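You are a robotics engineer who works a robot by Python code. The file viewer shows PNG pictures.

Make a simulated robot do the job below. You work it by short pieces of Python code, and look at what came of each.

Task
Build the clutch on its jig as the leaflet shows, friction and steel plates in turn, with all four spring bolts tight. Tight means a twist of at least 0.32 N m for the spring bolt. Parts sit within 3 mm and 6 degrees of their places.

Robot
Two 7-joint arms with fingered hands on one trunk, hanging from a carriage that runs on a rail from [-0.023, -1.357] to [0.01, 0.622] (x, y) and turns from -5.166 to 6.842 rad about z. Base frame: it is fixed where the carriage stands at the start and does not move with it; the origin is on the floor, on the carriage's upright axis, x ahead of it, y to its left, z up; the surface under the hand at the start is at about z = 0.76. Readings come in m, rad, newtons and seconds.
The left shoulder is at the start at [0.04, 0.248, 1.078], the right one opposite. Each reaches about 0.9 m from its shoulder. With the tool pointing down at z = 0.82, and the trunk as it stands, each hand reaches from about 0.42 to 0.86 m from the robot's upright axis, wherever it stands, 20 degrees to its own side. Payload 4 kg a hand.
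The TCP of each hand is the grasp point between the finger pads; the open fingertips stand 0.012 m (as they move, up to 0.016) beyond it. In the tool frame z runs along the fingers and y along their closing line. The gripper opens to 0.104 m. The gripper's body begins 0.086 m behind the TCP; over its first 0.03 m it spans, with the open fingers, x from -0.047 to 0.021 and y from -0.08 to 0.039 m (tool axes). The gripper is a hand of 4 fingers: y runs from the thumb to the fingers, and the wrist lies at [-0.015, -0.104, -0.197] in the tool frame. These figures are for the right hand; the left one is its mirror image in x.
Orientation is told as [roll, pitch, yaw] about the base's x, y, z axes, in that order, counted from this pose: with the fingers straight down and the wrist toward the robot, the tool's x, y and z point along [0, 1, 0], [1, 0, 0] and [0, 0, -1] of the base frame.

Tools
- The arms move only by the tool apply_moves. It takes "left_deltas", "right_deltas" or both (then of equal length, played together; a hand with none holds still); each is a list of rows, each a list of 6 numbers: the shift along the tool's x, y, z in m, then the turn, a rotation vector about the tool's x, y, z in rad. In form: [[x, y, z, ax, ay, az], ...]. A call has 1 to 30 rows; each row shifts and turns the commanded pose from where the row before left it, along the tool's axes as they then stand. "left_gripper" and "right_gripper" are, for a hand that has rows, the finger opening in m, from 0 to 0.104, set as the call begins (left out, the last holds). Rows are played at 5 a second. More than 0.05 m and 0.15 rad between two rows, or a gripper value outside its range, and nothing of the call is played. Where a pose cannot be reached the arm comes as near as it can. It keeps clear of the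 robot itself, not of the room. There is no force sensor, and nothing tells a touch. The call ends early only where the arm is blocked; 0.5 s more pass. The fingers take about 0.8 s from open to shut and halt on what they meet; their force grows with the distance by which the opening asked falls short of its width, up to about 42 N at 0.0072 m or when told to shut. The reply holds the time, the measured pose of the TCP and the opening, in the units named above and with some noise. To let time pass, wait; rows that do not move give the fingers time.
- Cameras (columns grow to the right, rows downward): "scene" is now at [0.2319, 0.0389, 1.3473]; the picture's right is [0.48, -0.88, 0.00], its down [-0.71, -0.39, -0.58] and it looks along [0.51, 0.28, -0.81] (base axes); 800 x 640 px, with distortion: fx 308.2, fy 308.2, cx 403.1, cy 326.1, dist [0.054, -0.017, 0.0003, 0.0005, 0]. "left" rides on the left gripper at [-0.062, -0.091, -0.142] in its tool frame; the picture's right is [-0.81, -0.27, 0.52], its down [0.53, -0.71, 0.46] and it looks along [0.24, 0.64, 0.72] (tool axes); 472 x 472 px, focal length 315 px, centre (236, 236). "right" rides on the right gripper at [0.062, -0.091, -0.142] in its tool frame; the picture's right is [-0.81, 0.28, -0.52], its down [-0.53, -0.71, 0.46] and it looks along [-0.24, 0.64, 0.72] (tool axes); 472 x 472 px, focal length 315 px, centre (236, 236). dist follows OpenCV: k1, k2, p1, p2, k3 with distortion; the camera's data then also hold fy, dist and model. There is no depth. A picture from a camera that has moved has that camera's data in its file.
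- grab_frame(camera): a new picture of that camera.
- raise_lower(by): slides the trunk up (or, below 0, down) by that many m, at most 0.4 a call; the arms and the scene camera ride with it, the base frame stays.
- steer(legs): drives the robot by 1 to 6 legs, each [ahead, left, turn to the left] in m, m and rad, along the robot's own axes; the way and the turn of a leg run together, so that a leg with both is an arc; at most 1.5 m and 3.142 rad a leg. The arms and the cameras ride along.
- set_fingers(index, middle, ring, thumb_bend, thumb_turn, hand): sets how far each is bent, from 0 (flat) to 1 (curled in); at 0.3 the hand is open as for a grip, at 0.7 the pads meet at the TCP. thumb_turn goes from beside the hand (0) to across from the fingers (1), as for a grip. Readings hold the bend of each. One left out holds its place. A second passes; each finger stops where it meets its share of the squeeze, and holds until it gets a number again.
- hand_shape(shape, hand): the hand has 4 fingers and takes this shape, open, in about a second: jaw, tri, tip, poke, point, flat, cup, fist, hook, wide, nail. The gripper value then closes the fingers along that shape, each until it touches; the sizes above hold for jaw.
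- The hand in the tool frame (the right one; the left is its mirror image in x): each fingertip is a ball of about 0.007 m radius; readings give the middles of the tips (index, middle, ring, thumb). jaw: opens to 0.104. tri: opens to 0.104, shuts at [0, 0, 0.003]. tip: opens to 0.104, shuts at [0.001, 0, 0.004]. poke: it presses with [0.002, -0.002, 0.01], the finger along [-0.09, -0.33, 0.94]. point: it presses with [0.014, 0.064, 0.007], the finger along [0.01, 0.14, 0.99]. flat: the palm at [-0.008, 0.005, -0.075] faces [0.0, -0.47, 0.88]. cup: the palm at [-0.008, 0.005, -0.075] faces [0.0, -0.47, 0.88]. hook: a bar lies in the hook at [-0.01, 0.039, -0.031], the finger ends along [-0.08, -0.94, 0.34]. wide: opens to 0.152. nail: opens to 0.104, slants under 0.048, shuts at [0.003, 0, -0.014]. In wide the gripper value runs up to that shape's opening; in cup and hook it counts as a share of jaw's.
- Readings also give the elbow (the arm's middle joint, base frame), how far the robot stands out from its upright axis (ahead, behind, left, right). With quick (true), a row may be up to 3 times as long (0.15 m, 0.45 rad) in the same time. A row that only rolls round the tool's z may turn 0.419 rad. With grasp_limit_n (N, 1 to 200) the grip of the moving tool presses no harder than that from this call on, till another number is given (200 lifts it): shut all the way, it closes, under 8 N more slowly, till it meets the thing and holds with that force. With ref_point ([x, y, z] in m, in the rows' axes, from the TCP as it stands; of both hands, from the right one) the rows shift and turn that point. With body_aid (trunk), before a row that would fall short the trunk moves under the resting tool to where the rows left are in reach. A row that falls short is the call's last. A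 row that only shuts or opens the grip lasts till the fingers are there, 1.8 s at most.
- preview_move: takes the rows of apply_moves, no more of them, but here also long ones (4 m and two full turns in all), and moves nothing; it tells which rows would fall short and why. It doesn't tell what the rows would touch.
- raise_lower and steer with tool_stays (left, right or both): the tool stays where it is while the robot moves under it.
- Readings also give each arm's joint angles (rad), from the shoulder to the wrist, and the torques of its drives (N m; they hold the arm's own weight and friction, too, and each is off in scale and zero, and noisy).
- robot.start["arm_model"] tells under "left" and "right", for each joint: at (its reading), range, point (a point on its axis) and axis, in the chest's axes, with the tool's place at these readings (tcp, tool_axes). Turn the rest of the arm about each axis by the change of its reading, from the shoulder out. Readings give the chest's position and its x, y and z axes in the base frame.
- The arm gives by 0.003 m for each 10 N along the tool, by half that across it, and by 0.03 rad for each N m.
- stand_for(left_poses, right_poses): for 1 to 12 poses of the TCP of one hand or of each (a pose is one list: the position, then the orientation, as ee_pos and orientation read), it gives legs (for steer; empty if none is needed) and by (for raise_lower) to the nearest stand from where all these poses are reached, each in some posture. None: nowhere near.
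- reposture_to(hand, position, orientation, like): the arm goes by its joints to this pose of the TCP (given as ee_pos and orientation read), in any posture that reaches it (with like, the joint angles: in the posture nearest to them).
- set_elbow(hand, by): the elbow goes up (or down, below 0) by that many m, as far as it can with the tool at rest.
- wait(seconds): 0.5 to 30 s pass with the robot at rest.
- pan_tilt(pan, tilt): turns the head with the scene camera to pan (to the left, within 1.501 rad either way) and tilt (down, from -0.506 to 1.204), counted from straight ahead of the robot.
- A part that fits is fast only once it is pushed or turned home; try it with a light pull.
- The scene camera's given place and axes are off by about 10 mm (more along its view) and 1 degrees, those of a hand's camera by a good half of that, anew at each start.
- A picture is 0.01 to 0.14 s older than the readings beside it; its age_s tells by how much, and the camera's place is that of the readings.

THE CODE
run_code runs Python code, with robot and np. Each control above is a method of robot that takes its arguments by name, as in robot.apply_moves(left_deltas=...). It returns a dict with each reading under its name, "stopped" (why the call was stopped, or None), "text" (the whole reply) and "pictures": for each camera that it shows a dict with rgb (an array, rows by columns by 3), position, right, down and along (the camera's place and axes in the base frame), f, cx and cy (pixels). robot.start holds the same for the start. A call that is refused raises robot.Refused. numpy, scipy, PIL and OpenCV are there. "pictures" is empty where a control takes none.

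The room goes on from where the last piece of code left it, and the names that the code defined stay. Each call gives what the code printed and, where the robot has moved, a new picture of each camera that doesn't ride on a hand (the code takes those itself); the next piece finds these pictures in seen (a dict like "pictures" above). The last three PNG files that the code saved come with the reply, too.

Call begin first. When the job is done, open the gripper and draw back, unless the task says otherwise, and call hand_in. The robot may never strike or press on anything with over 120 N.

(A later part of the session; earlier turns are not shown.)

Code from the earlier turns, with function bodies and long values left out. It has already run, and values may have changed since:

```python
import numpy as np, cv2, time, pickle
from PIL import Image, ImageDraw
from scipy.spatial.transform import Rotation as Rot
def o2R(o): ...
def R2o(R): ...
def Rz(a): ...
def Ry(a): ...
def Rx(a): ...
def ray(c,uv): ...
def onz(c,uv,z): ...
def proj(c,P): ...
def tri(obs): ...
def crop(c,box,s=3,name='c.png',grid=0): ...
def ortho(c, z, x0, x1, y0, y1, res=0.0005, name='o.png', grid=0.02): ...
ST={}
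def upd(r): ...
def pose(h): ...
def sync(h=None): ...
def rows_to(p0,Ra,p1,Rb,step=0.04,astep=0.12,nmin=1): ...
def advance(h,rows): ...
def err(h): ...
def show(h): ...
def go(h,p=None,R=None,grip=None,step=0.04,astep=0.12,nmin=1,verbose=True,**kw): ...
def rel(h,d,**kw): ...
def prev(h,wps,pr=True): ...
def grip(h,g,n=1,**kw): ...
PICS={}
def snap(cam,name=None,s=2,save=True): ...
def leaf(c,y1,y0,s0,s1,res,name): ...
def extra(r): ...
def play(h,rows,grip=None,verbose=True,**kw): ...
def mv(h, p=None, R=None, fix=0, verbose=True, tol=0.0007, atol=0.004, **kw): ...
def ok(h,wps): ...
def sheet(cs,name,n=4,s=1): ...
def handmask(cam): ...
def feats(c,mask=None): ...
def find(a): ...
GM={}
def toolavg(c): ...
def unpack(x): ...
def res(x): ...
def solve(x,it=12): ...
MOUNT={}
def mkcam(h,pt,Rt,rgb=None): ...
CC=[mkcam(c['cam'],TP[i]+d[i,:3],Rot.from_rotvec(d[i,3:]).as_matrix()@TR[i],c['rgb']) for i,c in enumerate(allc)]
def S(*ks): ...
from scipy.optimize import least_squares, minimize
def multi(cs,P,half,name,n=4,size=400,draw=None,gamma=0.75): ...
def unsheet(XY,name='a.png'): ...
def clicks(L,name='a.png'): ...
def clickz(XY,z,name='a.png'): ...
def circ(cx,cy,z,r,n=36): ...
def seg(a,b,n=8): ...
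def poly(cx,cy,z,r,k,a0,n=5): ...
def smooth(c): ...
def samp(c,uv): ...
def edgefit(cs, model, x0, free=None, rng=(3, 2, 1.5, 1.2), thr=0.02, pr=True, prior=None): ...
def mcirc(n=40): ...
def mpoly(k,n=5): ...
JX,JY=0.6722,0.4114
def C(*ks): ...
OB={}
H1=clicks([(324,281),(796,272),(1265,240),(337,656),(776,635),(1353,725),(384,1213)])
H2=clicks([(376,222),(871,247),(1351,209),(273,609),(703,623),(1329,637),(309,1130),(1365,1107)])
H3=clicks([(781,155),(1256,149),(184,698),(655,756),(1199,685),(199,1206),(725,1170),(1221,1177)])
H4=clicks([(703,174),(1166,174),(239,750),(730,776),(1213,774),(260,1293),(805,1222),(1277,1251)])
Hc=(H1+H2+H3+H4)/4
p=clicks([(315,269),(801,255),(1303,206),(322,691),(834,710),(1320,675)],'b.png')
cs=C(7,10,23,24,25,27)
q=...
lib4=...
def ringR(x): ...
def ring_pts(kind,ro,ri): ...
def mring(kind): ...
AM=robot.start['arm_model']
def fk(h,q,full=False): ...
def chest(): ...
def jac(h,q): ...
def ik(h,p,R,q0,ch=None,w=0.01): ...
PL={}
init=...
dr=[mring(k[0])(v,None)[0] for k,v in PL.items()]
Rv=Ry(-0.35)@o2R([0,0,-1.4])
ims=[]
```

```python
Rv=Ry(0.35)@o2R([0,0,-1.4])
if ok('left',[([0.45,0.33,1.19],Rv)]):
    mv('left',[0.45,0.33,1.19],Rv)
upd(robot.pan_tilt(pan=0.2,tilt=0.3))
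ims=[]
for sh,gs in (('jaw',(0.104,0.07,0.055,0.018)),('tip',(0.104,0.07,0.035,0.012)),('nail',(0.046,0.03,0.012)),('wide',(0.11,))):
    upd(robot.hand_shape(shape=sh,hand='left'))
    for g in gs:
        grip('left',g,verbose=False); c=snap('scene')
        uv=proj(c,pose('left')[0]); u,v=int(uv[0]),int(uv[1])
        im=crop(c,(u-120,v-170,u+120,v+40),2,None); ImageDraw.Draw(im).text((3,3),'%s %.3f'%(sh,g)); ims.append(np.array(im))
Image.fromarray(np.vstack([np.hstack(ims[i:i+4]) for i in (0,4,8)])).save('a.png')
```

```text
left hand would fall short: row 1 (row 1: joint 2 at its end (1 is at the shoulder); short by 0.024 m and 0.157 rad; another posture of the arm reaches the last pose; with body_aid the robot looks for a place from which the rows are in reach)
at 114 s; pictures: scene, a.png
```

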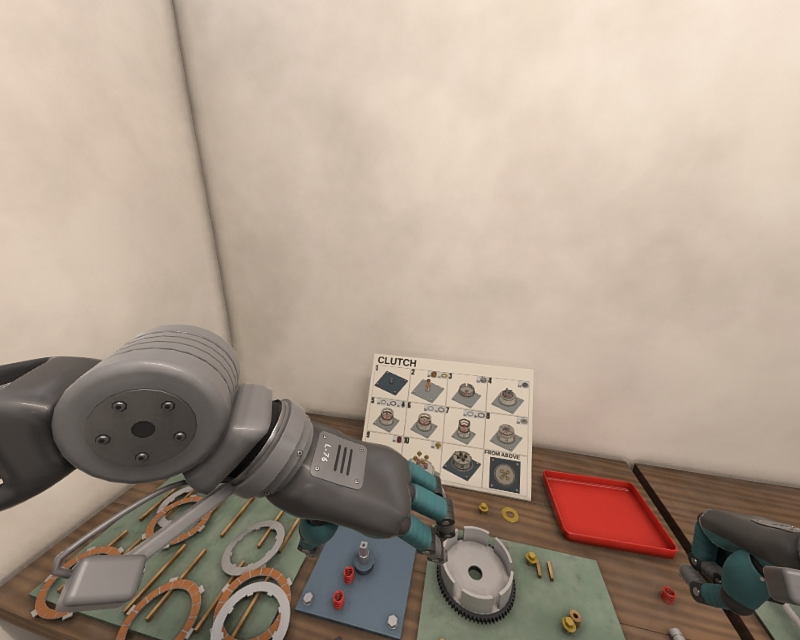

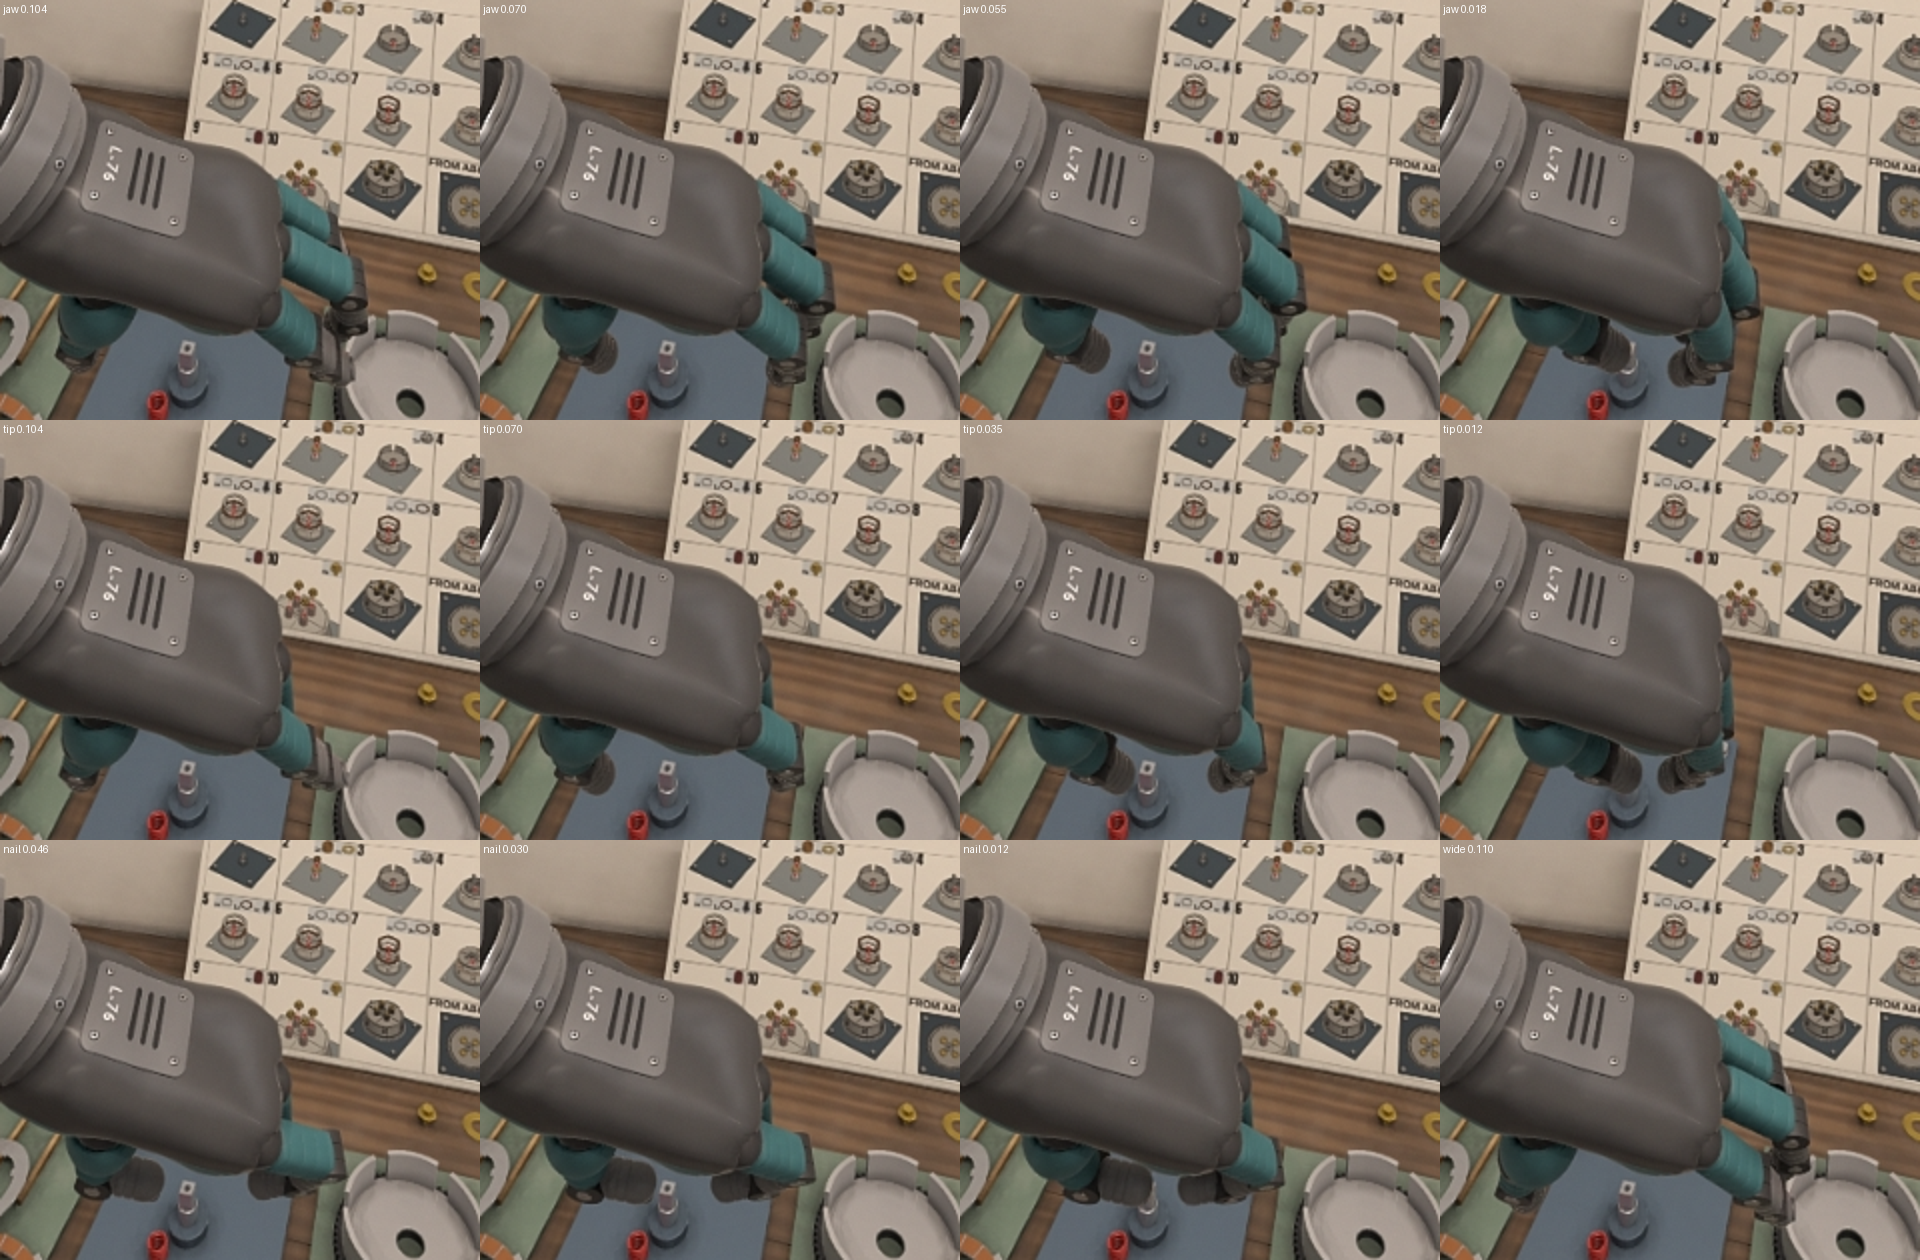

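```python
lib5=r'''
def toolavg(c):
    gp,gR=GM[c['cam']]
    Rc=Rot.from_matrix(np.stack([c['right'],c['down'],c['along']],1)).as_matrix()@gR.T
    R=Rot.from_matrix([Rc,c['tool'][1]]).mean().as_matrix()
    return 0.5*(c['position']-R@gp+c['tool'][0]),R
def mkcam(h,pt,Rt,rgb=None):
    mp,mR,f,cx,cy=MOUNT[h];Rc=Rt@mR
    return dict(rgb=rgb,position=pt+Rt@mp,right=Rc[:,0],down=Rc[:,1],along=Rc[:,2],f=f,cx=cx,cy=cy,cam=h,tool=(pt,Rt))
def shot(h,name=None,n=2):
    cs=[snap(h) for i in range(n)]; c=cs[-1]
    rgb=np.mean([k['rgb'].astype(float) for k in cs],0).round().astype(np.uint8)
    o=mkcam(h,*toolavg(c),rgb); o['tips']=c['tips']; o['q']=c['q']
    if ST[h+'_shape']=='fist': o['mask']=handmask(h)
    if name: PICS[name]=o
    return o
def toolcam(c):
    o=mkcam(c['cam'],np.zeros(3),np.eye(3),c['rgb']); return o
def handpts(h,fist=True):
    s=1 if h=='right' else -1
    P=[[0.02,0.02,-0.02,0.012],[0,0.02,-0.05,0.03],[-0.02,0.02,-0.05,0.03],[0,-0.03,-0.06,0.025],[-0.012,-0.01,-0.095,0.04],[-0.012,-0.05,-0.13,0.045],[-0.015,-0.104,-0.197,0.07],[0.066,-0.10,-0.152,0.035]]
    if not fist: P+=[[0,0.035,-0.01,0.03],[0,-0.035,-0.01,0.025]]
    P=np.array(P);P[:,0]*=s;return P
def armspheres(h,q,ch=None,fist=True):
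    pc,Rc=ch or chest();p,R,ax,pt=fk(h,q,True);P=handpts(h,fist)
    X=[p+P[:,:3]@R.T];r=list(P[:,3])
    X.append(np.linspace(pt[3],pt[5],6)[:-1]);r+=[0.07,0.06,0.055,0.05,0.05]
    return np.vstack(X)@Rc.T+pc,np.array(r)
def looksolve(h,target,campos,px=(130,170),zmin=0.83,q0=None,avoid=None,margin=0.025,wq=0.05):
    q0=np.array(ST[h+'_joint angles']) if q0 is None else np.array(q0); pc,Rc=chest(); rg=np.array(AM[h]['range'])
    o='left' if h=='right' else 'right'
    X2,r2=armspheres(o,ST[o+'_joint angles'] if avoid is None else avoid,fist=False)
    if h=='left': px=(471-px[0],px[1])
    def f(q):
        p,R=fk(h,q);c=mkcam(h,pc+Rc@p,Rc@R);d=np.array(target)-c['position'];d/=np.linalg.norm(d)
        X,r=armspheres(h,q)
        D=np.linalg.norm(X[:,None]-X2[None],axis=2)-r[:,None]-r2[None]
        lf=(X[:,0]-0.885)*0.85-(X[:,2]-0.765)*0.53+r+0.03
        return np.concatenate([(c['position']-campos)*20,(d-ray(c,px)[0])*5,wq*(q-q0),np.minimum(X[:,2]-r-zmin,0)*100,np.minimum(D.min(1)-margin,0)*100,np.maximum(lf,0)*100,np.minimum(0.97-X[:,1]-r,0)*100,[max(0,0.45-q[3])*5]])
    s=least_squares(f,np.clip(q0,rg[:,0]+0.21,rg[:,1]-0.21),bounds=(rg[:,0]+0.2,rg[:,1]-0.2))
    p,R=fk(h,s.x);p=pc+Rc@p;R=Rc@R;c=mkcam(h,p,R)
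    print('look p',p,'o',R2o(R),'cam',c['position'],'px',np.round(proj(c,target)),'q',np.round(s.x,2),'cost',round(s.cost,3))
    return p,R,s.x
'''
open('lib5.py','w').write(lib5); exec(lib5)
upd(robot.pan_tilt(pan=0.2,tilt=0.9))
mv('left',[0.58,0.47,0.96],o2R([0,0,-0.3]))
p,R,q=looksolve('right',[0.58,0.47,0.98],[0.52,0.27,1.02])
print(ok('right',[(p,R)]))
```

```text
left p [0.5813 0.4718 0.9596] o [ 0.006  0.002 -0.294] gap 0.1098 err mm [ 1.3  1.8 -0.4] mrad [6. 0. 6.] t 118.0
look p [0.5526 0.4074 0.9021] o [1.1981 0.0511 0.4122] cam [0.52   0.27   1.0201] px [130. 170.] q [ 1.19  0.4  -1.2   1.55 -1.47  0.58 -2.25] cost 0.003
True
at 118 s; pictures: scene
```

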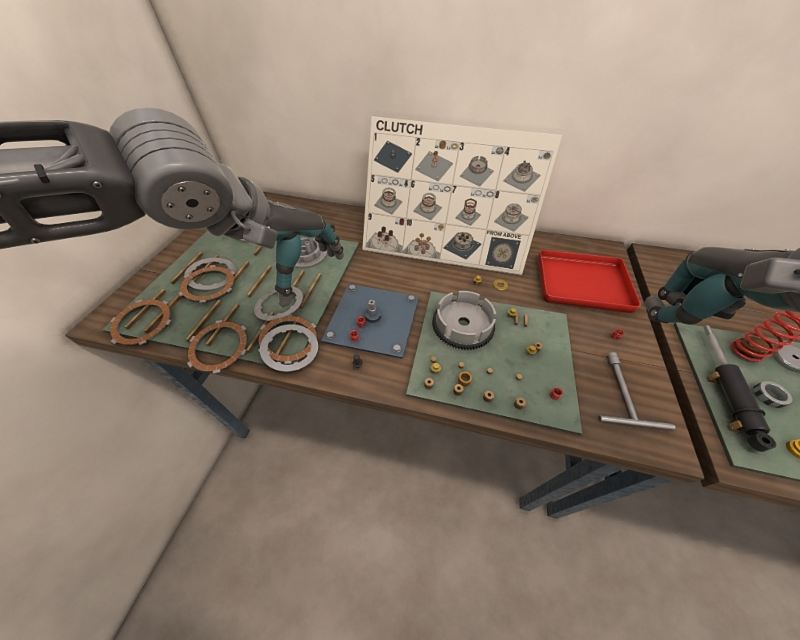

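```python
mv('right',[0.55,0.25,0.96],R); mv('right',p+[0,-0.02,0.0],R)
def sideview(c,h,name=None,y0=-0.085,y1=0.085,z0=-0.085,z1=0.025,res=0.00035,x=0.0):
    pt,Rt=pose(h); ys=np.arange(y0,y1,res);zs=np.arange(z0,z1,res);Z,Y=np.meshgrid(zs,ys,indexing='ij')
    uv=proj(c,pt+np.stack([np.full(Y.size,x),Y.ravel(),Z.ravel()],1)@Rt.T).astype(np.float32)
    im=cv2.remap(c['rgb'],uv[:,0].reshape(Y.shape),uv[:,1].reshape(Y.shape),cv2.INTER_CUBIC); im=np.clip(255*(im/255.)**0.7,0,255).astype(np.uint8)
    for t in np.array(ST[h+'_fingertips'])[[0,3]]: cv2.circle(im,(int((t[1]-y0)/res),int((t[2]-z0)/res)),int(0.007/res),(0,255,0),1)
    for y in np.arange(-0.08,0.081,0.01):
        for z in np.arange(-0.08,0.021,0.01): cv2.circle(im,(int((y-y0)/res),int((z-z0)/res)),2 if abs(y)+abs(z)<1e-6 else 1,(255,255,0),-1)
    if name: Image.fromarray(im).save(name)
    return im
ims=[]
for sh,gs in (('jaw',(0.104,0.07,0.055,0.018)),('tip',(0.104,0.07,0.035,0.012)),('nail',(0.046,0.03,0.012)),('wide',(0.125,))):
    upd(robot.hand_shape(shape=sh,hand='left'))
    for g in gs:
        grip('left',g,verbose=False); c=shot('right')
        im=sideview(c,'left'); cv2.putText(im,'%s %.3f'%(sh,g),(3,14),0,0.5,(0,255,255),1); ims.append(im)
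Image.fromarray(np.vstack([np.hstack(ims[i:i+4]) for i in (0,4,8)])).save('a.png')
crop(c,(0,0,472,472),2,'b.png')
```

```text
right p [0.5477 0.2485 0.9599] o [1.202 0.051 0.414] gap 0.0001 err mm [-2.3 -1.5 -0.1] mrad [4. 2. 2.] t 120.7
right p [0.5525 0.3892 0.9021] o [1.194 0.056 0.412] gap 0.0001 err mm [-0.1  1.8 -0. ] mrad [-6.  3. -0.] t 121.9
at 142 s; pictures: scene, a.png, b.png
```

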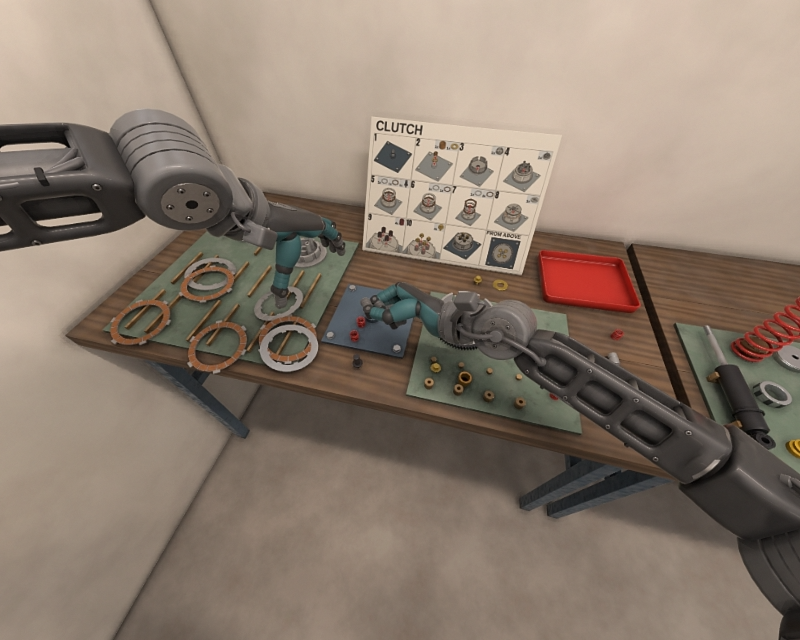

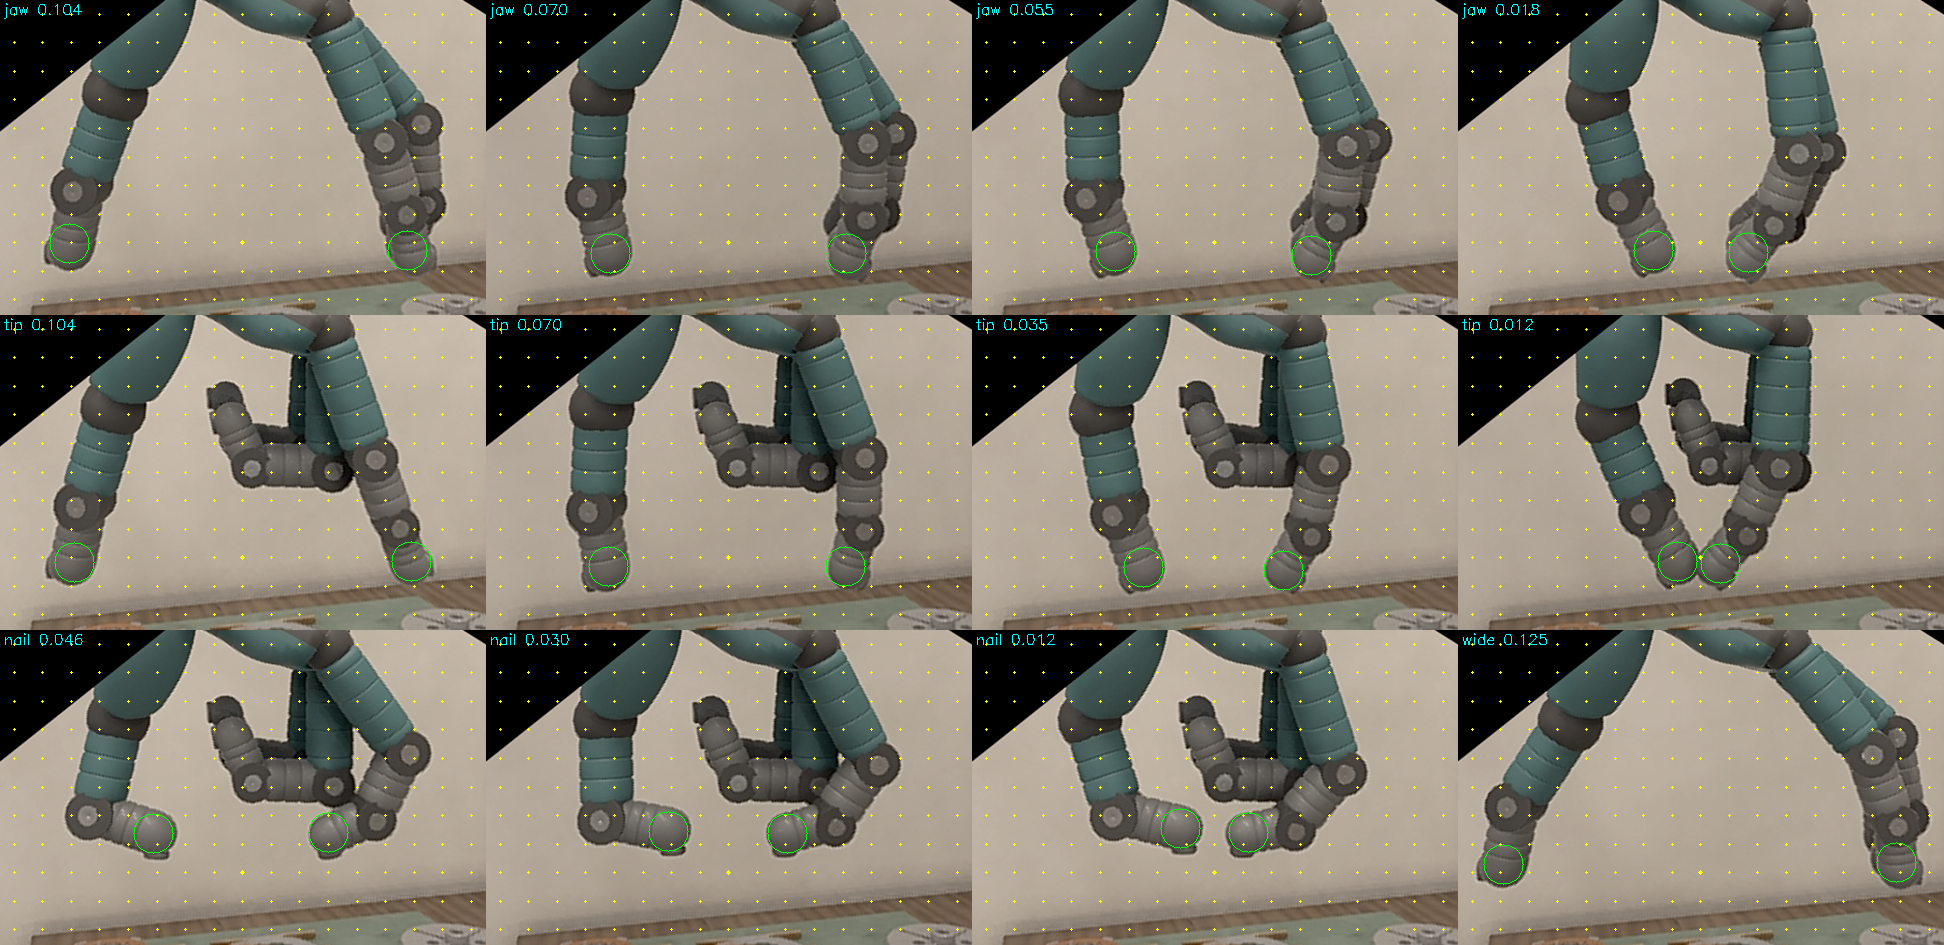

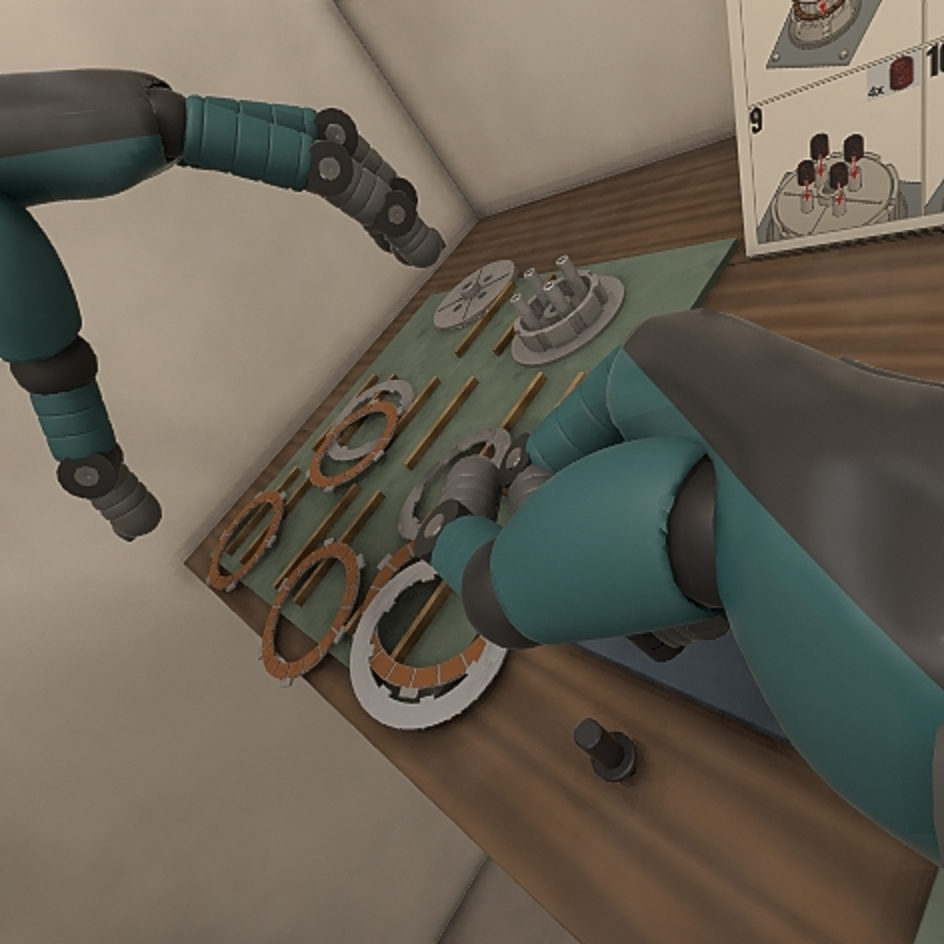

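```python
upd(robot.hand_shape(shape='tri',hand='left'))
ims=[]
for g in (0.055,0.03,0.022,0.016,0.012,0.008):
    grip('left',g,verbose=False); print(g,ST['left_finger_gap'],ST['left_fingertips']); upd(robot.wait(seconds=0.5)); print('   ',ST['left_finger_gap'],ST['left_fingertips'])
    c=shot('right'); im=sideview(c,'left'); ims.append(im)
Image.fromarray(np.vstack([np.hstack(ims[i:i+3]) for i in (0,3)])).save('a.png')
sync('left'); c0=shot('right'); p0,R0_=pose('left'); uv=proj(c0,p0+[0,0,0.02]); u,v=int(uv[0]),int(uv[1]); sc=np.linalg.norm(p0-c0['position'])/315*1000
def track(c):
    a=cv2.cvtColor(c0['rgb'],cv2.COLOR_RGB2GRAY)[v-35:v+30,u-35:u+35].astype(np.float32); b=cv2.cvtColor(c['rgb'],cv2.COLOR_RGB2GRAY).astype(np.float32)
    M=np.array([[1,0,u-35],[0,1,v-35]],np.float32); _,M=cv2.findTransformECC(a,b,M,cv2.MOTION_TRANSLATION,(3,100,1e-6),None,3)
    return np.array([u+M[0,2]-(u-35),v+M[1,2]-(v-35)])
J=np.stack([proj(c0,p0+[0,0,0.02]+R0_[:,k]*0.001)-uv for k in (1,2)],1)
tot=np.zeros(3)
for d in [(0,.5,0)]*4+[(0,-.5,0)]*6+[(0,0,0)]*2+[(0,2,0),(0,-1,0)]+[(0,0,.5)]*3+[(0,0,-.5)]*4:
    play('left',[[d[0]/1000,d[1]/1000,d[2]/1000,0,0,0]],verbose=False); tot+=d
    print(tot,'read',np.round(R0_.T@(pose('left')[0]-p0)*1000,1),'cam',np.round(np.linalg.solve(J,track(shot('right'))-[u,v]),2),ST['time_s'])
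```

```text
0.055 0.0541 [[-0.009, 0.0347, 0.0036], [0.0085, 0.0346, 0.0039], [0.0259, -0.0078, -0.0553], [-0.0009, -0.0344, 0.0027]]
    0.055 [[-0.0094, 0.0353, 0.0035], [0.0085, 0.0346, 0.0039], [0.0259, -0.0078, -0.0553], [-0.0009, -0.0344, 0.0027]]
0.03 0.024 [[-0.0088, 0.02, 0.004], [0.009, 0.0215, 0.0035], [0.0259, -0.0078, -0.0553], [0.0003, -0.0192, 0.0031]]
    0.0277 [[-0.0089, 0.0216, 0.0039], [0.0095, 0.0218, 0.004], [0.0259, -0.0078, -0.0553], [-0.0005, -0.0232, 0.0032]]
0.022 0.02 [[-0.0087, 0.0181, 0.0039], [0.0092, 0.018, 0.004], [0.0257, -0.0067, -0.0554], [-0.0003, -0.0187, 0.003]]
    0.0221 [[-0.0087, 0.0181, 0.0039], [0.0092, 0.018, 0.004], [0.0257, -0.0067, -0.0554], [-0.0003, -0.0187, 0.003]]
0.016 0.0138 [[-0.0076, 0.0112, 0.0037], [0.0097, 0.0131, 0.0016], [0.0257, -0.0067, -0.0554], [-0.0012, -0.0068, 0.0011]]
    0.0147 [[-0.0087, 0.0153, 0.0043], [0.0088, 0.0152, 0.0041], [0.0257, -0.0067, -0.0554], [0.0, -0.0168, 0.002]]
0.012 0.0126 [[-0.0087, 0.0128, 0.004], [0.0092, 0.0136, 0.0045], [0.0247, -0.0073, -0.0547], [-0.0008, -0.0133, 0.0032]]
    0.012 [[-0.0087, 0.0128, 0.004], [0.0092, 0.0136, 0.0045], [0.0247, -0.0073, -0.0547], [0.0005, -0.0144, 0.0031]]
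0.008 0.0065 [[-0.0081, 0.0088, 0.0037], [0.0091, 0.0102, 0.004], [0.0246, -0.0073, -0.0561], [0.0006, -0.009, 0.0024]]
    0.0077 [[-0.0075, 0.0102, 0.0034], [0.0079, 0.0105, 0.004], [0.0246, -0.0073, -0.0561], [0.0005, -0.0118, 0.0019]]
[0.  0.5 0. ] read [0.6 0.6 0.4] cam [0.38 0.15] 152.4
[0. 1. 0.] read [-0.1  2.1 -0.5] cam [1.29 0.14] 153.0
[0.  1.5 0. ] read [-0.3  0.3 -0.9] cam [1.82 0.2 ] 153.4
[0. 2. 0.] read [-0.2  0.4 -0.8] cam [1.87 0.21] 153.7
[0.  1.5 0. ] read [-0.2  0.4 -0.8] cam [1.86 0.24] 154.0
[0. 1. 0.] read [-0.4  0.4 -0.6] cam [0.96 0.33] 154.4
[0.  0.5 0. ] read [-0.6  0.7 -0.8] cam [ 0.88 -0.54] 154.9
[0. 0. 0.] read [-1.3  0.5 -0.2] cam [ 0.06 -0.58] 155.5
[ 0.  -0.5  0. ] read [-0.7  0.6 -0.1] cam [-0.02  0.4 ] 155.9
[ 0. -1.  0.] read [ 0.3 -0.6  0.2] cam [-0.49  0.47] 156.3
[ 0. -1.  0.] read [ 0.3 -0.7  0.1] cam [-0.55  0.4 ] 156.6
[ 0. -1.  0.] read [ 0.3 -0.7  0. ] cam [-0.51  0.34] 156.9
[0. 1. 0.] read [ 0.1  2.  -1.5] cam [ 0.84 -0.63] 157.4
[0. 0. 0.] read [ 0.9  0.8 -0.1] cam [0.44 0.35] 157.9
[0.  0.  0.5] read [0.9 0.2 1.8] cam [0.4  1.24] 158.4
[0. 0. 1.] read [0.8 0.2 1.9] cam [0.37 1.43] 158.7
[0.  0.  1.5] read [-1.8  2.2  2.2] cam [0.88 2.41] 159.2
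[0. 0. 1.] read [-1.8  0.4  1.2] cam [0.84 1.61] 159.7
[0.  0.  0.5] read [-1.7  0.3  1. ] cam [0.77 1.3 ] 160.0
[0. 0. 0.] read [-1.3 -0.6  0.4] cam [-0.11  0.38] 160.4
[ 0.   0.  -0.5] read [-1.5 -0.7  0.4] cam [-0.15  0.37] 160.7
at 161 s; pictures: scene, a.png
```

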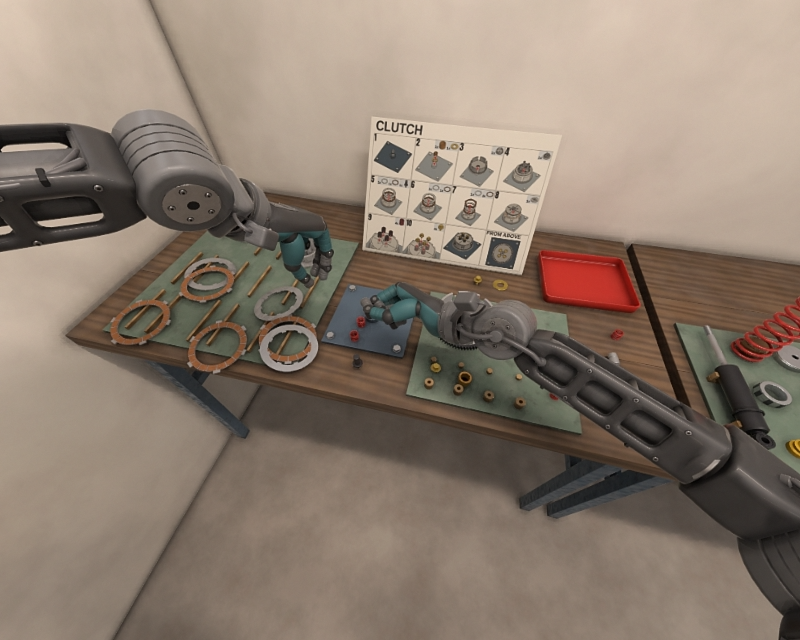

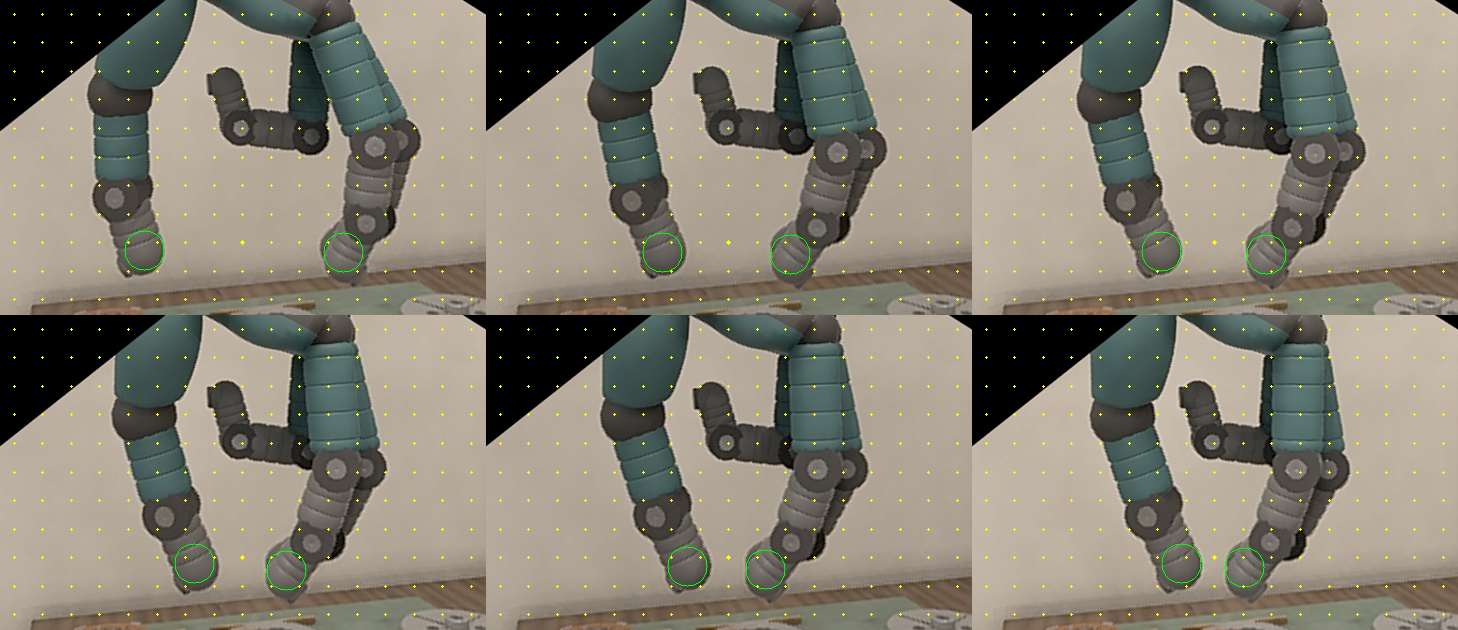

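```python
cs=C(5,6,8,10,14,16,18,19,21)
multi([(i,c) for i,c in enumerate(cs)],[0.612,0.437,0.78],0.025,'a.png',n=5,size=300)
def Y(yaw): return o2R([0,0,yaw])
qL=np.array(ST['left_joint angles'])
for yaw in (-1.5,-1.2,-0.8,-0.4,0,0.4,0.8,1.0,1.3):
    q,e=ik('left',[JX,JY,0.81],Y(yaw),qL); print(yaw,np.round(q,2),round(e,3))
qJ,e=ik('left',[JX,JY,0.80],Y(0.0),qL)
p,R,q=looksolve('right',[JX,JY,0.80],[0.60,0.23,0.93],avoid=qJ,zmin=0.825)
p,R,q=looksolve('right',[JX,JY,0.80],[0.62,0.20,0.96],px=(110,280),avoid=qJ,zmin=0.825)
p,R,q=looksolve('right',[JX,JY,0.80],[0.62,0.22,0.92],px=(200,400),avoid=qJ,zmin=0.825)
p,R,q=looksolve('right',[JX,JY,0.80],[0.62,0.22,0.90],px=(110,380),avoid=qJ,zmin=0.825)
```

```text
-1.5 [-1.1   2.52  0.8   1.37  2.76 -0.77 -1.37] 0.271
-1.2 [-1.1   2.52  0.8   1.4   2.64 -0.64 -1.03] 0.182
-0.8 [-1.1   2.52  0.83  1.46  2.23 -0.51 -0.33] 0.094
-0.4 [-1.1   2.52  0.87  1.56  1.62 -0.56  0.56] 0.069
0 [-1.1   2.52  0.91  1.64  1.28 -0.76  1.2 ] 0.118
0.4 [-1.1   2.52  0.94  1.69  1.19 -0.97  1.61] 0.22
0.8 [-1.1   2.52  0.97  1.71  1.23 -1.14  1.93] 0.345
1.0 [-1.1   2.52  0.98  1.7   1.28 -1.21  2.07] 0.41
1.3 [-1.1   2.52  0.99  1.68  1.38 -1.3   2.28] 0.504
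look p [0.571  0.3732 0.8815] o [-2.4314  1.3504  2.0512] cam [0.608  0.2016 0.9366] px [127. 165.] q [ 1.7   0.49 -1.91  1.64 -0.54  0.35 -0.89] cost 0.21
look p [0.6978 0.2906 0.8306] o [ 0.7747 -0.1256  0.3476] cam [0.6146 0.2006 0.9678] px [106. 284.] q [ 1.18  0.35 -1.07  1.13 -1.55  0.76 -2.8 ] cost 0.023
look p [0.7106 0.3518 0.8541] o [ 1.2018 -0.1581  0.1249] cam [0.618  0.226  0.9514] px [189. 394.] q [ 1.14  0.29 -1.17  1.1  -1.2   0.35 -2.8 ] cost 0.225
look p [0.729  0.3275 0.8359] o [ 0.9544 -0.3603  0.1443] cam [0.6088 0.2271 0.9323] px [ 95. 380.] q [ 1.14  0.32 -1.17  1.12 -1.51  0.3  -2.8 ] cost 0.267
at 161 s; pictures: a.png
```

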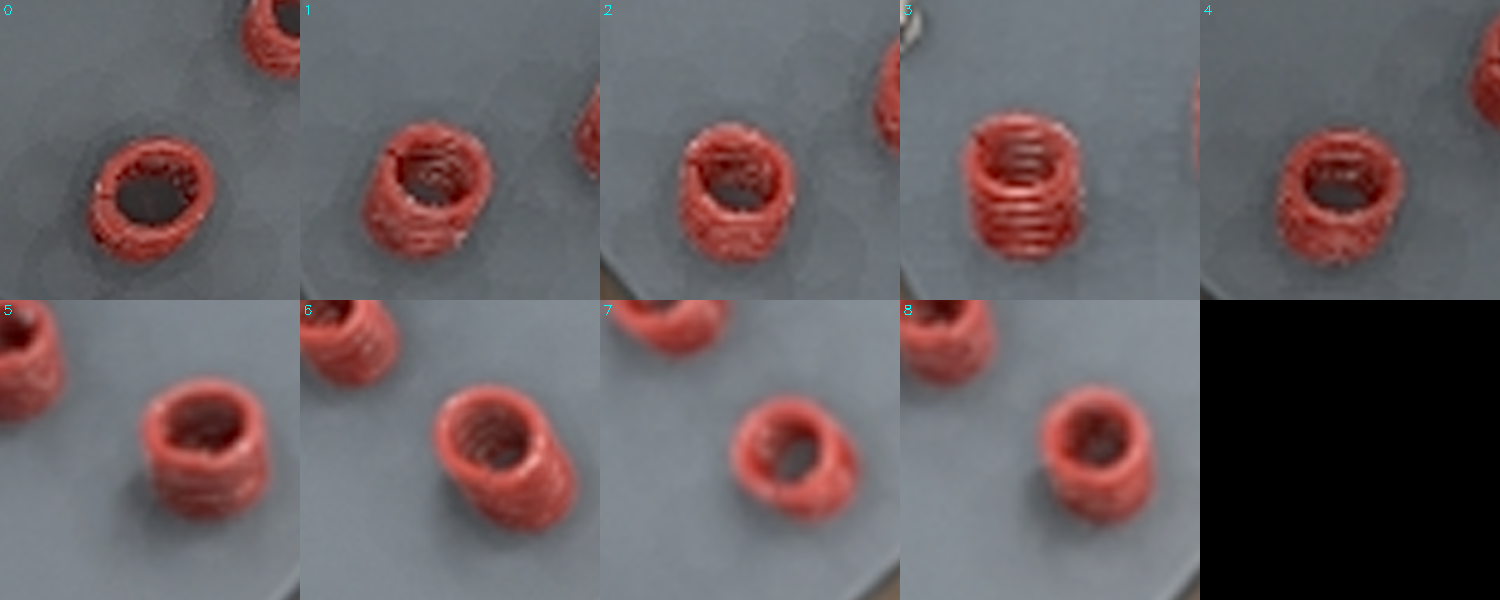

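```python
print(ST['left_joint angles'],ST['left_elbow'],ST['chest position'])
rs=np.random.RandomState(0)
def allik(h,p,R,n=40,ch=None):
    rg=np.array(AM[h]['range']);out=[]
    for i in range(n):
        q,e=ik(h,p,R,rs.uniform(rg[:,0],rg[:,1])*0.8,ch,w=0.002)
        if e<0.005:
            el=(ch or chest())[0]+(ch or chest())[1]@fk(h,q,True)[3][3]
            out.append((q,el,np.minimum(q-rg[:,0],rg[:,1]-q).min()))
    return sorted(out,key=lambda t:-t[2])
for q,el,mg in allik('left',[JX,JY,0.82],Y(-0.3))[:20]: print(np.round(q,2),np.round(el,2),round(mg,2))
```

```text
[-0.614, 2.349, 0.737, 1.822, 1.827, -0.817, 0.553] [0.1986, 0.718, 1.2033] [0.004, 0.2522, 1.0173]
[ 1.44  0.69 -1.39  1.51  1.14 -1.1   0.56] [0.31 0.69 0.99] 0.91
[ 1.26  0.64 -1.12  1.51  1.   -1.22  0.49] [0.31 0.67 0.94] 0.78
[ 1.73  0.69 -1.8   1.51  1.33 -0.9   0.64] [0.31 0.68 1.05] 0.77
[ 1.19  0.61 -1.02  1.51  0.95 -1.27  0.45] [0.31 0.67 0.93] 0.73
[ 1.12  0.57 -0.91  1.51  0.88 -1.33  0.41] [0.31 0.66 0.91] 0.68
[ 1.06  0.53 -0.82  1.51  0.83 -1.37  0.37] [0.31 0.65 0.89] 0.64
[ 0.95  0.42 -0.61  1.51  0.68 -1.47  0.26] [0.3  0.62 0.86] 0.54
[ 0.92  0.37 -0.54  1.51  0.62 -1.5   0.22] [0.3  0.6  0.85] 0.51
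[ 0.91  0.35 -0.52  1.51  0.6  -1.51  0.21] [0.3  0.6  0.85] 0.5
[ 0.89  0.32 -0.48  1.51  0.57 -1.53  0.18] [0.3  0.59 0.84] 0.48
[ 0.89  0.32 -0.47  1.51  0.56 -1.53  0.18] [0.3  0.59 0.84] 0.48
[ 1.6   0.7  -1.61  1.51 -1.9   0.99 -2.53] [0.31 0.69 1.02] 0.47
[ 0.83  0.19 -0.32  1.51  0.41 -1.59  0.06] [0.3  0.55 0.82] 0.42
[ 0.82  0.16 -0.29  1.51  0.38 -1.6   0.04] [0.3  0.54 0.82] 0.41
[ 0.82  0.15 -0.28  1.51  0.37 -1.6   0.03] [0.3  0.54 0.82] 0.4
[ 0.8   0.07 -0.19  1.51  0.28 -1.63 -0.05] [0.3  0.52 0.81] 0.38
[ 1.27  0.65 -1.15  1.51 -2.12  1.21 -2.65] [0.31 0.68 0.95] 0.35
[ 0.79 -0.24  0.12  1.51 -0.07 -1.66 -0.33] [0.29 0.43 0.82] 0.16
[ 0.98  0.45 -0.67  1.51 -2.42  1.44 -2.84] [0.31 0.63 0.87] 0.16
[ 0.8  -0.34  0.22  1.51 -0.19 -1.65 -0.42] [0.29 0.4  0.83] 0.06
at 161 s; pictures: none, as the robot has not moved
```

```python
p=clicks([(158,189),(439,168),(739,172),(1023,153),(1345,174),(204,422),(487,436),(787,449),(1094,437)]); OB['spr2']=p; OB['spr1']=np.array([0.6439,0.4298,0.787])
mv('right',[0.53,0.15,0.98]); mv('right',[0.50,-0.05,1.03],Y(0.2))
mv('left',[0.52,0.55,1.05],Y(-0.2))
q,e=ik('left',[0.52,0.55,1.05],Y(-0.2),np.array([1.6,0.7,-1.6,1.5,1.25,-1.0,0.6])); print(q,e)
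try:
    r=upd(robot.reposture_to(hand='left',position=[0.52,0.55,1.05],orientation=[0,0,-0.2],like=[float(v) for v in q])); print(extra(r),r['stopped'],ST['left_joint angles'],ST['left_elbow'])
except robot.Refused as ex: print('refused',ex)
sync()
```

```text
[0.6056 0.4325 0.7867] res 0.5
right p [0.5297 0.1487 0.9799] o [1.191 0.053 0.412] gap 0.0001 err mm [-0.3 -1.3 -0.1] mrad [-7. -1.  0.] t 162.6
right p [ 0.5028 -0.0502  1.028 ] o [0.007 0.    0.203] gap 0.0001 err mm [ 2.8 -0.2 -2. ] mrad [7. 1. 3.] t 165.2
left p [0.5179 0.5518 1.0521] o [-0.003  0.001 -0.202] gap 0.0078 err mm [-2.1  1.8  2.1] mrad [-3.  2. -2.] t 166.5
[ 1.9358  1.1662 -1.3607  1.8775  1.5519 -1.4866  0.5325] 5.815195354046045e-06
[] None [1.852, 1.155, -1.258, 1.874, 1.531, -1.522, 0.529] [0.1919, 0.7867, 1.0721]
at 171 s; pictures: scene
```

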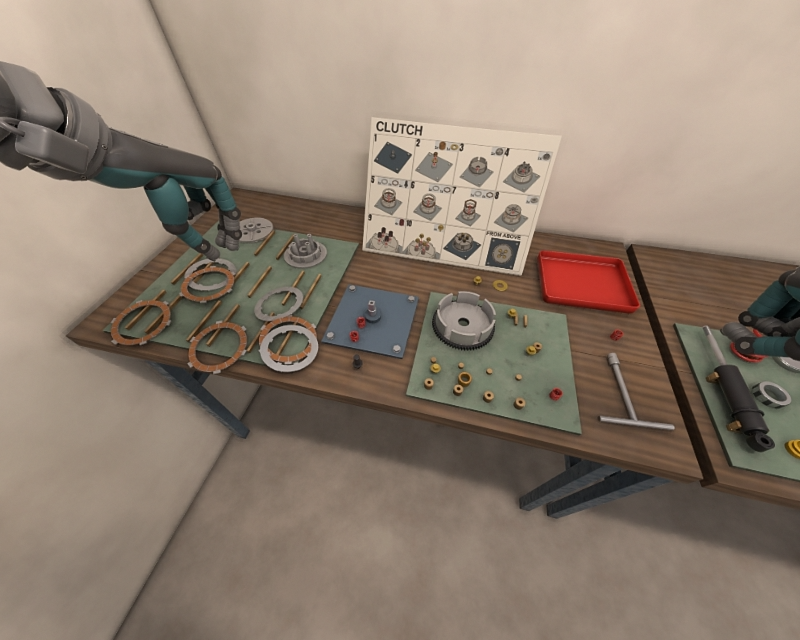

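```python
qL=np.array([1.6,0.7,-1.6,1.5,1.25,-1.0,0.6])
for yaw in (-2.4,-2,-1.6,-1.2,-0.8,-0.4,0,0.4,0.8,1.2,1.6):
    q,e=ik('left',[JX,JY,0.83],Y(yaw),qL); print(yaw,np.round(q,2),round(e,3),np.round(chest()[0]+fk('left',q,True)[3][3],2))
qJ,e=ik('left',[JX,JY,0.80],Y(-0.4),qL)
for q0 in ([1.2,0.35,-1.1,1.1,-1.5,0.7,-2.5],[1.2,0.35,-1.1,1.1,1.5,-0.7,0.5]):
  for cam,px in (([0.64,0.21,0.94],(110,300)),([0.64,0.23,0.90],(110,380)),([0.66,0.23,0.92],(100,230)),([0.64,0.23,0.92],(150,400))):
    p,R,q=looksolve('right',[JX,JY,0.80],cam,px=px,avoid=qJ,zmin=0.825,q0=q0,wq=0.02)
```

```text
-2.4 [ 1.55  0.04 -1.11  0.18  1.63 -1.93 -2.16] 0.133 [0.37 0.49 1.03]
-2 [ 1.54  0.08 -1.11  0.18  1.74 -1.8  -1.83] 0.027 [0.37 0.5  1.02]
-1.6 [ 1.43  0.4  -1.18  0.79  1.85 -1.51 -1.24] 0.0 [0.35 0.6  0.99]
-1.2 [ 1.42  0.58 -1.27  1.12  1.78 -1.22 -0.75] 0.0 [0.33 0.65 0.98]
-0.8 [ 1.5   0.69 -1.43  1.34  1.6  -1.01 -0.18] 0.0 [0.31 0.68 1.  ]
-0.4 [ 1.59  0.71 -1.58  1.48  1.32 -0.98  0.45] 0.0 [0.31 0.69 1.02]
0 [ 1.63  0.66 -1.63  1.53  1.09 -1.16  0.99] 0.0 [0.32 0.67 1.03]
0.4 [ 1.65  0.55 -1.65  1.48  1.   -1.39  1.39] 0.0 [0.34 0.65 1.04]
0.8 [ 1.66  0.42 -1.68  1.35  1.03 -1.61  1.72] 0.0 [0.35 0.61 1.04]
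1.2 [ 1.66  0.27 -1.7   1.12  1.11 -1.8   1.99] 0.0 [0.36 0.56 1.04]
1.6 [ 1.64  0.1  -1.7   0.79  1.2  -1.94  2.19] 0.0 [0.37 0.5  1.04]
look p [0.7123 0.3038 0.8313] o [ 0.8121 -0.1542  0.2999] cam [0.6231 0.2115 0.9632] px [ 99. 314.] q [ 1.17  0.3  -1.05  1.07 -1.57  0.7  -2.8 ] cost 0.197
look p [0.7373 0.3348 0.8355] o [ 0.957  -0.3511  0.1291] cam [0.6165 0.236  0.933 ] px [ 90. 395.] q [ 1.13  0.27 -1.14  1.07 -1.53  0.32 -2.8 ] cost 0.381
look p [0.716  0.2948 0.8162] o [ 0.4951 -0.1526  0.4124] cam [0.6167 0.2374 0.96  ] px [ 61. 251.] q [ 1.37  0.31 -1.37  1.05 -1.57  0.69 -2.8 ] cost 0.887
look p [0.7308 0.3454 0.8453] o [ 1.1059 -0.2267  0.1016] cam [0.6255 0.2322 0.9451] px [141. 413.] q [ 1.13  0.25 -1.13  1.04 -1.36  0.35 -2.8 ] cost 0.188
look p [0.7245 0.3271 0.826 ] o [ 0.7326 -0.3326  0.5923] cam [0.64 0.21 0.94] px [110. 300.] q [ 1.19  0.06 -0.83  0.65  1.8  -0.89 -0.4 ] cost 0.0
look p [0.7332 0.3709 0.8605] o [ 0.6687 -0.7564  0.7157] cam [0.6295 0.2275 0.9108] px [101. 381.] q [ 1.18 -0.1  -0.59  0.44  2.02 -0.9  -1.07] cost 0.055
look p [0.7388 0.3299 0.81  ] o [ 0.3452 -0.3785  0.8774] cam [0.6385 0.2268 0.9247] px [ 90. 232.] q [ 1.32 -0.03 -0.97  0.44  1.84 -0.91 -0.76] cost 0.109
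look p [0.7245 0.3751 0.8624] o [ 0.906  -0.5959  0.5669] cam [0.6347 0.2285 0.9282] px [145. 401.] q [ 1.18 -0.1  -0.6   0.45  2.   -0.91 -0.8 ] cost 0.023
at 171 s; pictures: none, as the robot has not moved
```

```python
pO,RO,qO=looksolve('right',[JX,JY,0.80],[0.63,0.19,0.96],px=(110,290),avoid=qJ,zmin=0.845,q0=[1.19,0.06,-0.83,0.65,1.8,-0.89,-0.4],wq=0.02)
pPark=np.array([0.62,0.10,1.0]);RPark=o2R([0.5,-0.2,0.4])
q,e=ik('right',pPark,RPark,qO); print(q,e)
try:
    r=upd(robot.reposture_to(hand='right',position=[float(v) for v in pPark],orientation=[0.5,-0.2,0.4],like=[float(v) for v in q])); print(extra(r),r['stopped'],ST['right_joint angles'],ST['right_elbow'])
except robot.Refused as ex: print('refused',ex)
sync()
grip('left',0.034)
s=OB['spr2']; Rg=Y(0.8); tgt=np.array([s[0],s[1],0.7865])-Rg@np.array([0,0.001,0])
print(ok('left',[(tgt+[0,0,0.06],Rg),(tgt,Rg)]))
mv('left',tgt+[0,0,0.10],Rg); mv('left',tgt+[0,0,0.035],Rg,fix=2)
if ok('right',[(pO,RO)]): mv('right',pO,RO)
print(ST['left_joint angles'],ST['left_elbow'],ST['right_elbow'],ST['right_joint angles'])
def both(P,half=0.05,name='a.png',draw=None,size=700):
    a=shot('left');b=shot('right'); multi([('L',a),('R',b)],P,half,name,n=2,size=size,draw=draw); return a,b
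a,b=both([s[0],s[1],0.80],0.07,draw=[circ(s[0],s[1],0.787,0.009,16),circ(JX,JY,0.778,0.0177)])
```

```text
look p [0.7204 0.3058 0.8492] o [ 0.5949 -0.3918  0.7121] cam [0.63 0.19 0.96] px [110. 290.] q [ 1.2   0.14 -0.84  0.76  1.77 -0.94 -0.45] cost 0.0
[ 1.2468  0.8071 -0.7775  1.6202  1.5387 -1.1743  0.4023] 2.3773347883794516e-05
[] None [1.487, 0.925, -1.143, 1.627, 1.735, -0.986, 0.387] [0.2642, -0.2325, 1.0181]
left p [0.5208 0.5495 1.0499] o [-0.001  0.003 -0.202] gap 0.033 err mm [0.  0.  0.1] mrad [0. 0. 0.] t 177.8
True
left p [0.6012 0.433  0.888 ] o [ 0.004 -0.002  0.807] gap 0.0332 err mm [-3.7  1.2  1.5] mrad [4. 1. 7.] t 180.0
left p [0.6043 0.4315 0.8223] o [-0.004  0.001  0.797] gap 0.0332 err mm [-0.6 -0.3  0.8] mrad [-4. -2. -3.] t 182.0
right p [0.7217 0.3021 0.8484] o [ 0.589 -0.388  0.715] gap 0.0001 err mm [ 1.3 -3.7 -0.8] mrad [-7. -1.  1.] t 184.1
[1.618, 0.607, -1.639, 1.686, 0.984, -1.709, 1.841] [0.3266, 0.6641, 1.0335] [0.3591, -0.0312, 0.9382] [1.264, 0.183, -1.033, 0.756, 1.972, -0.874, -0.489]
at 184 s; pictures: scene, a.png
```

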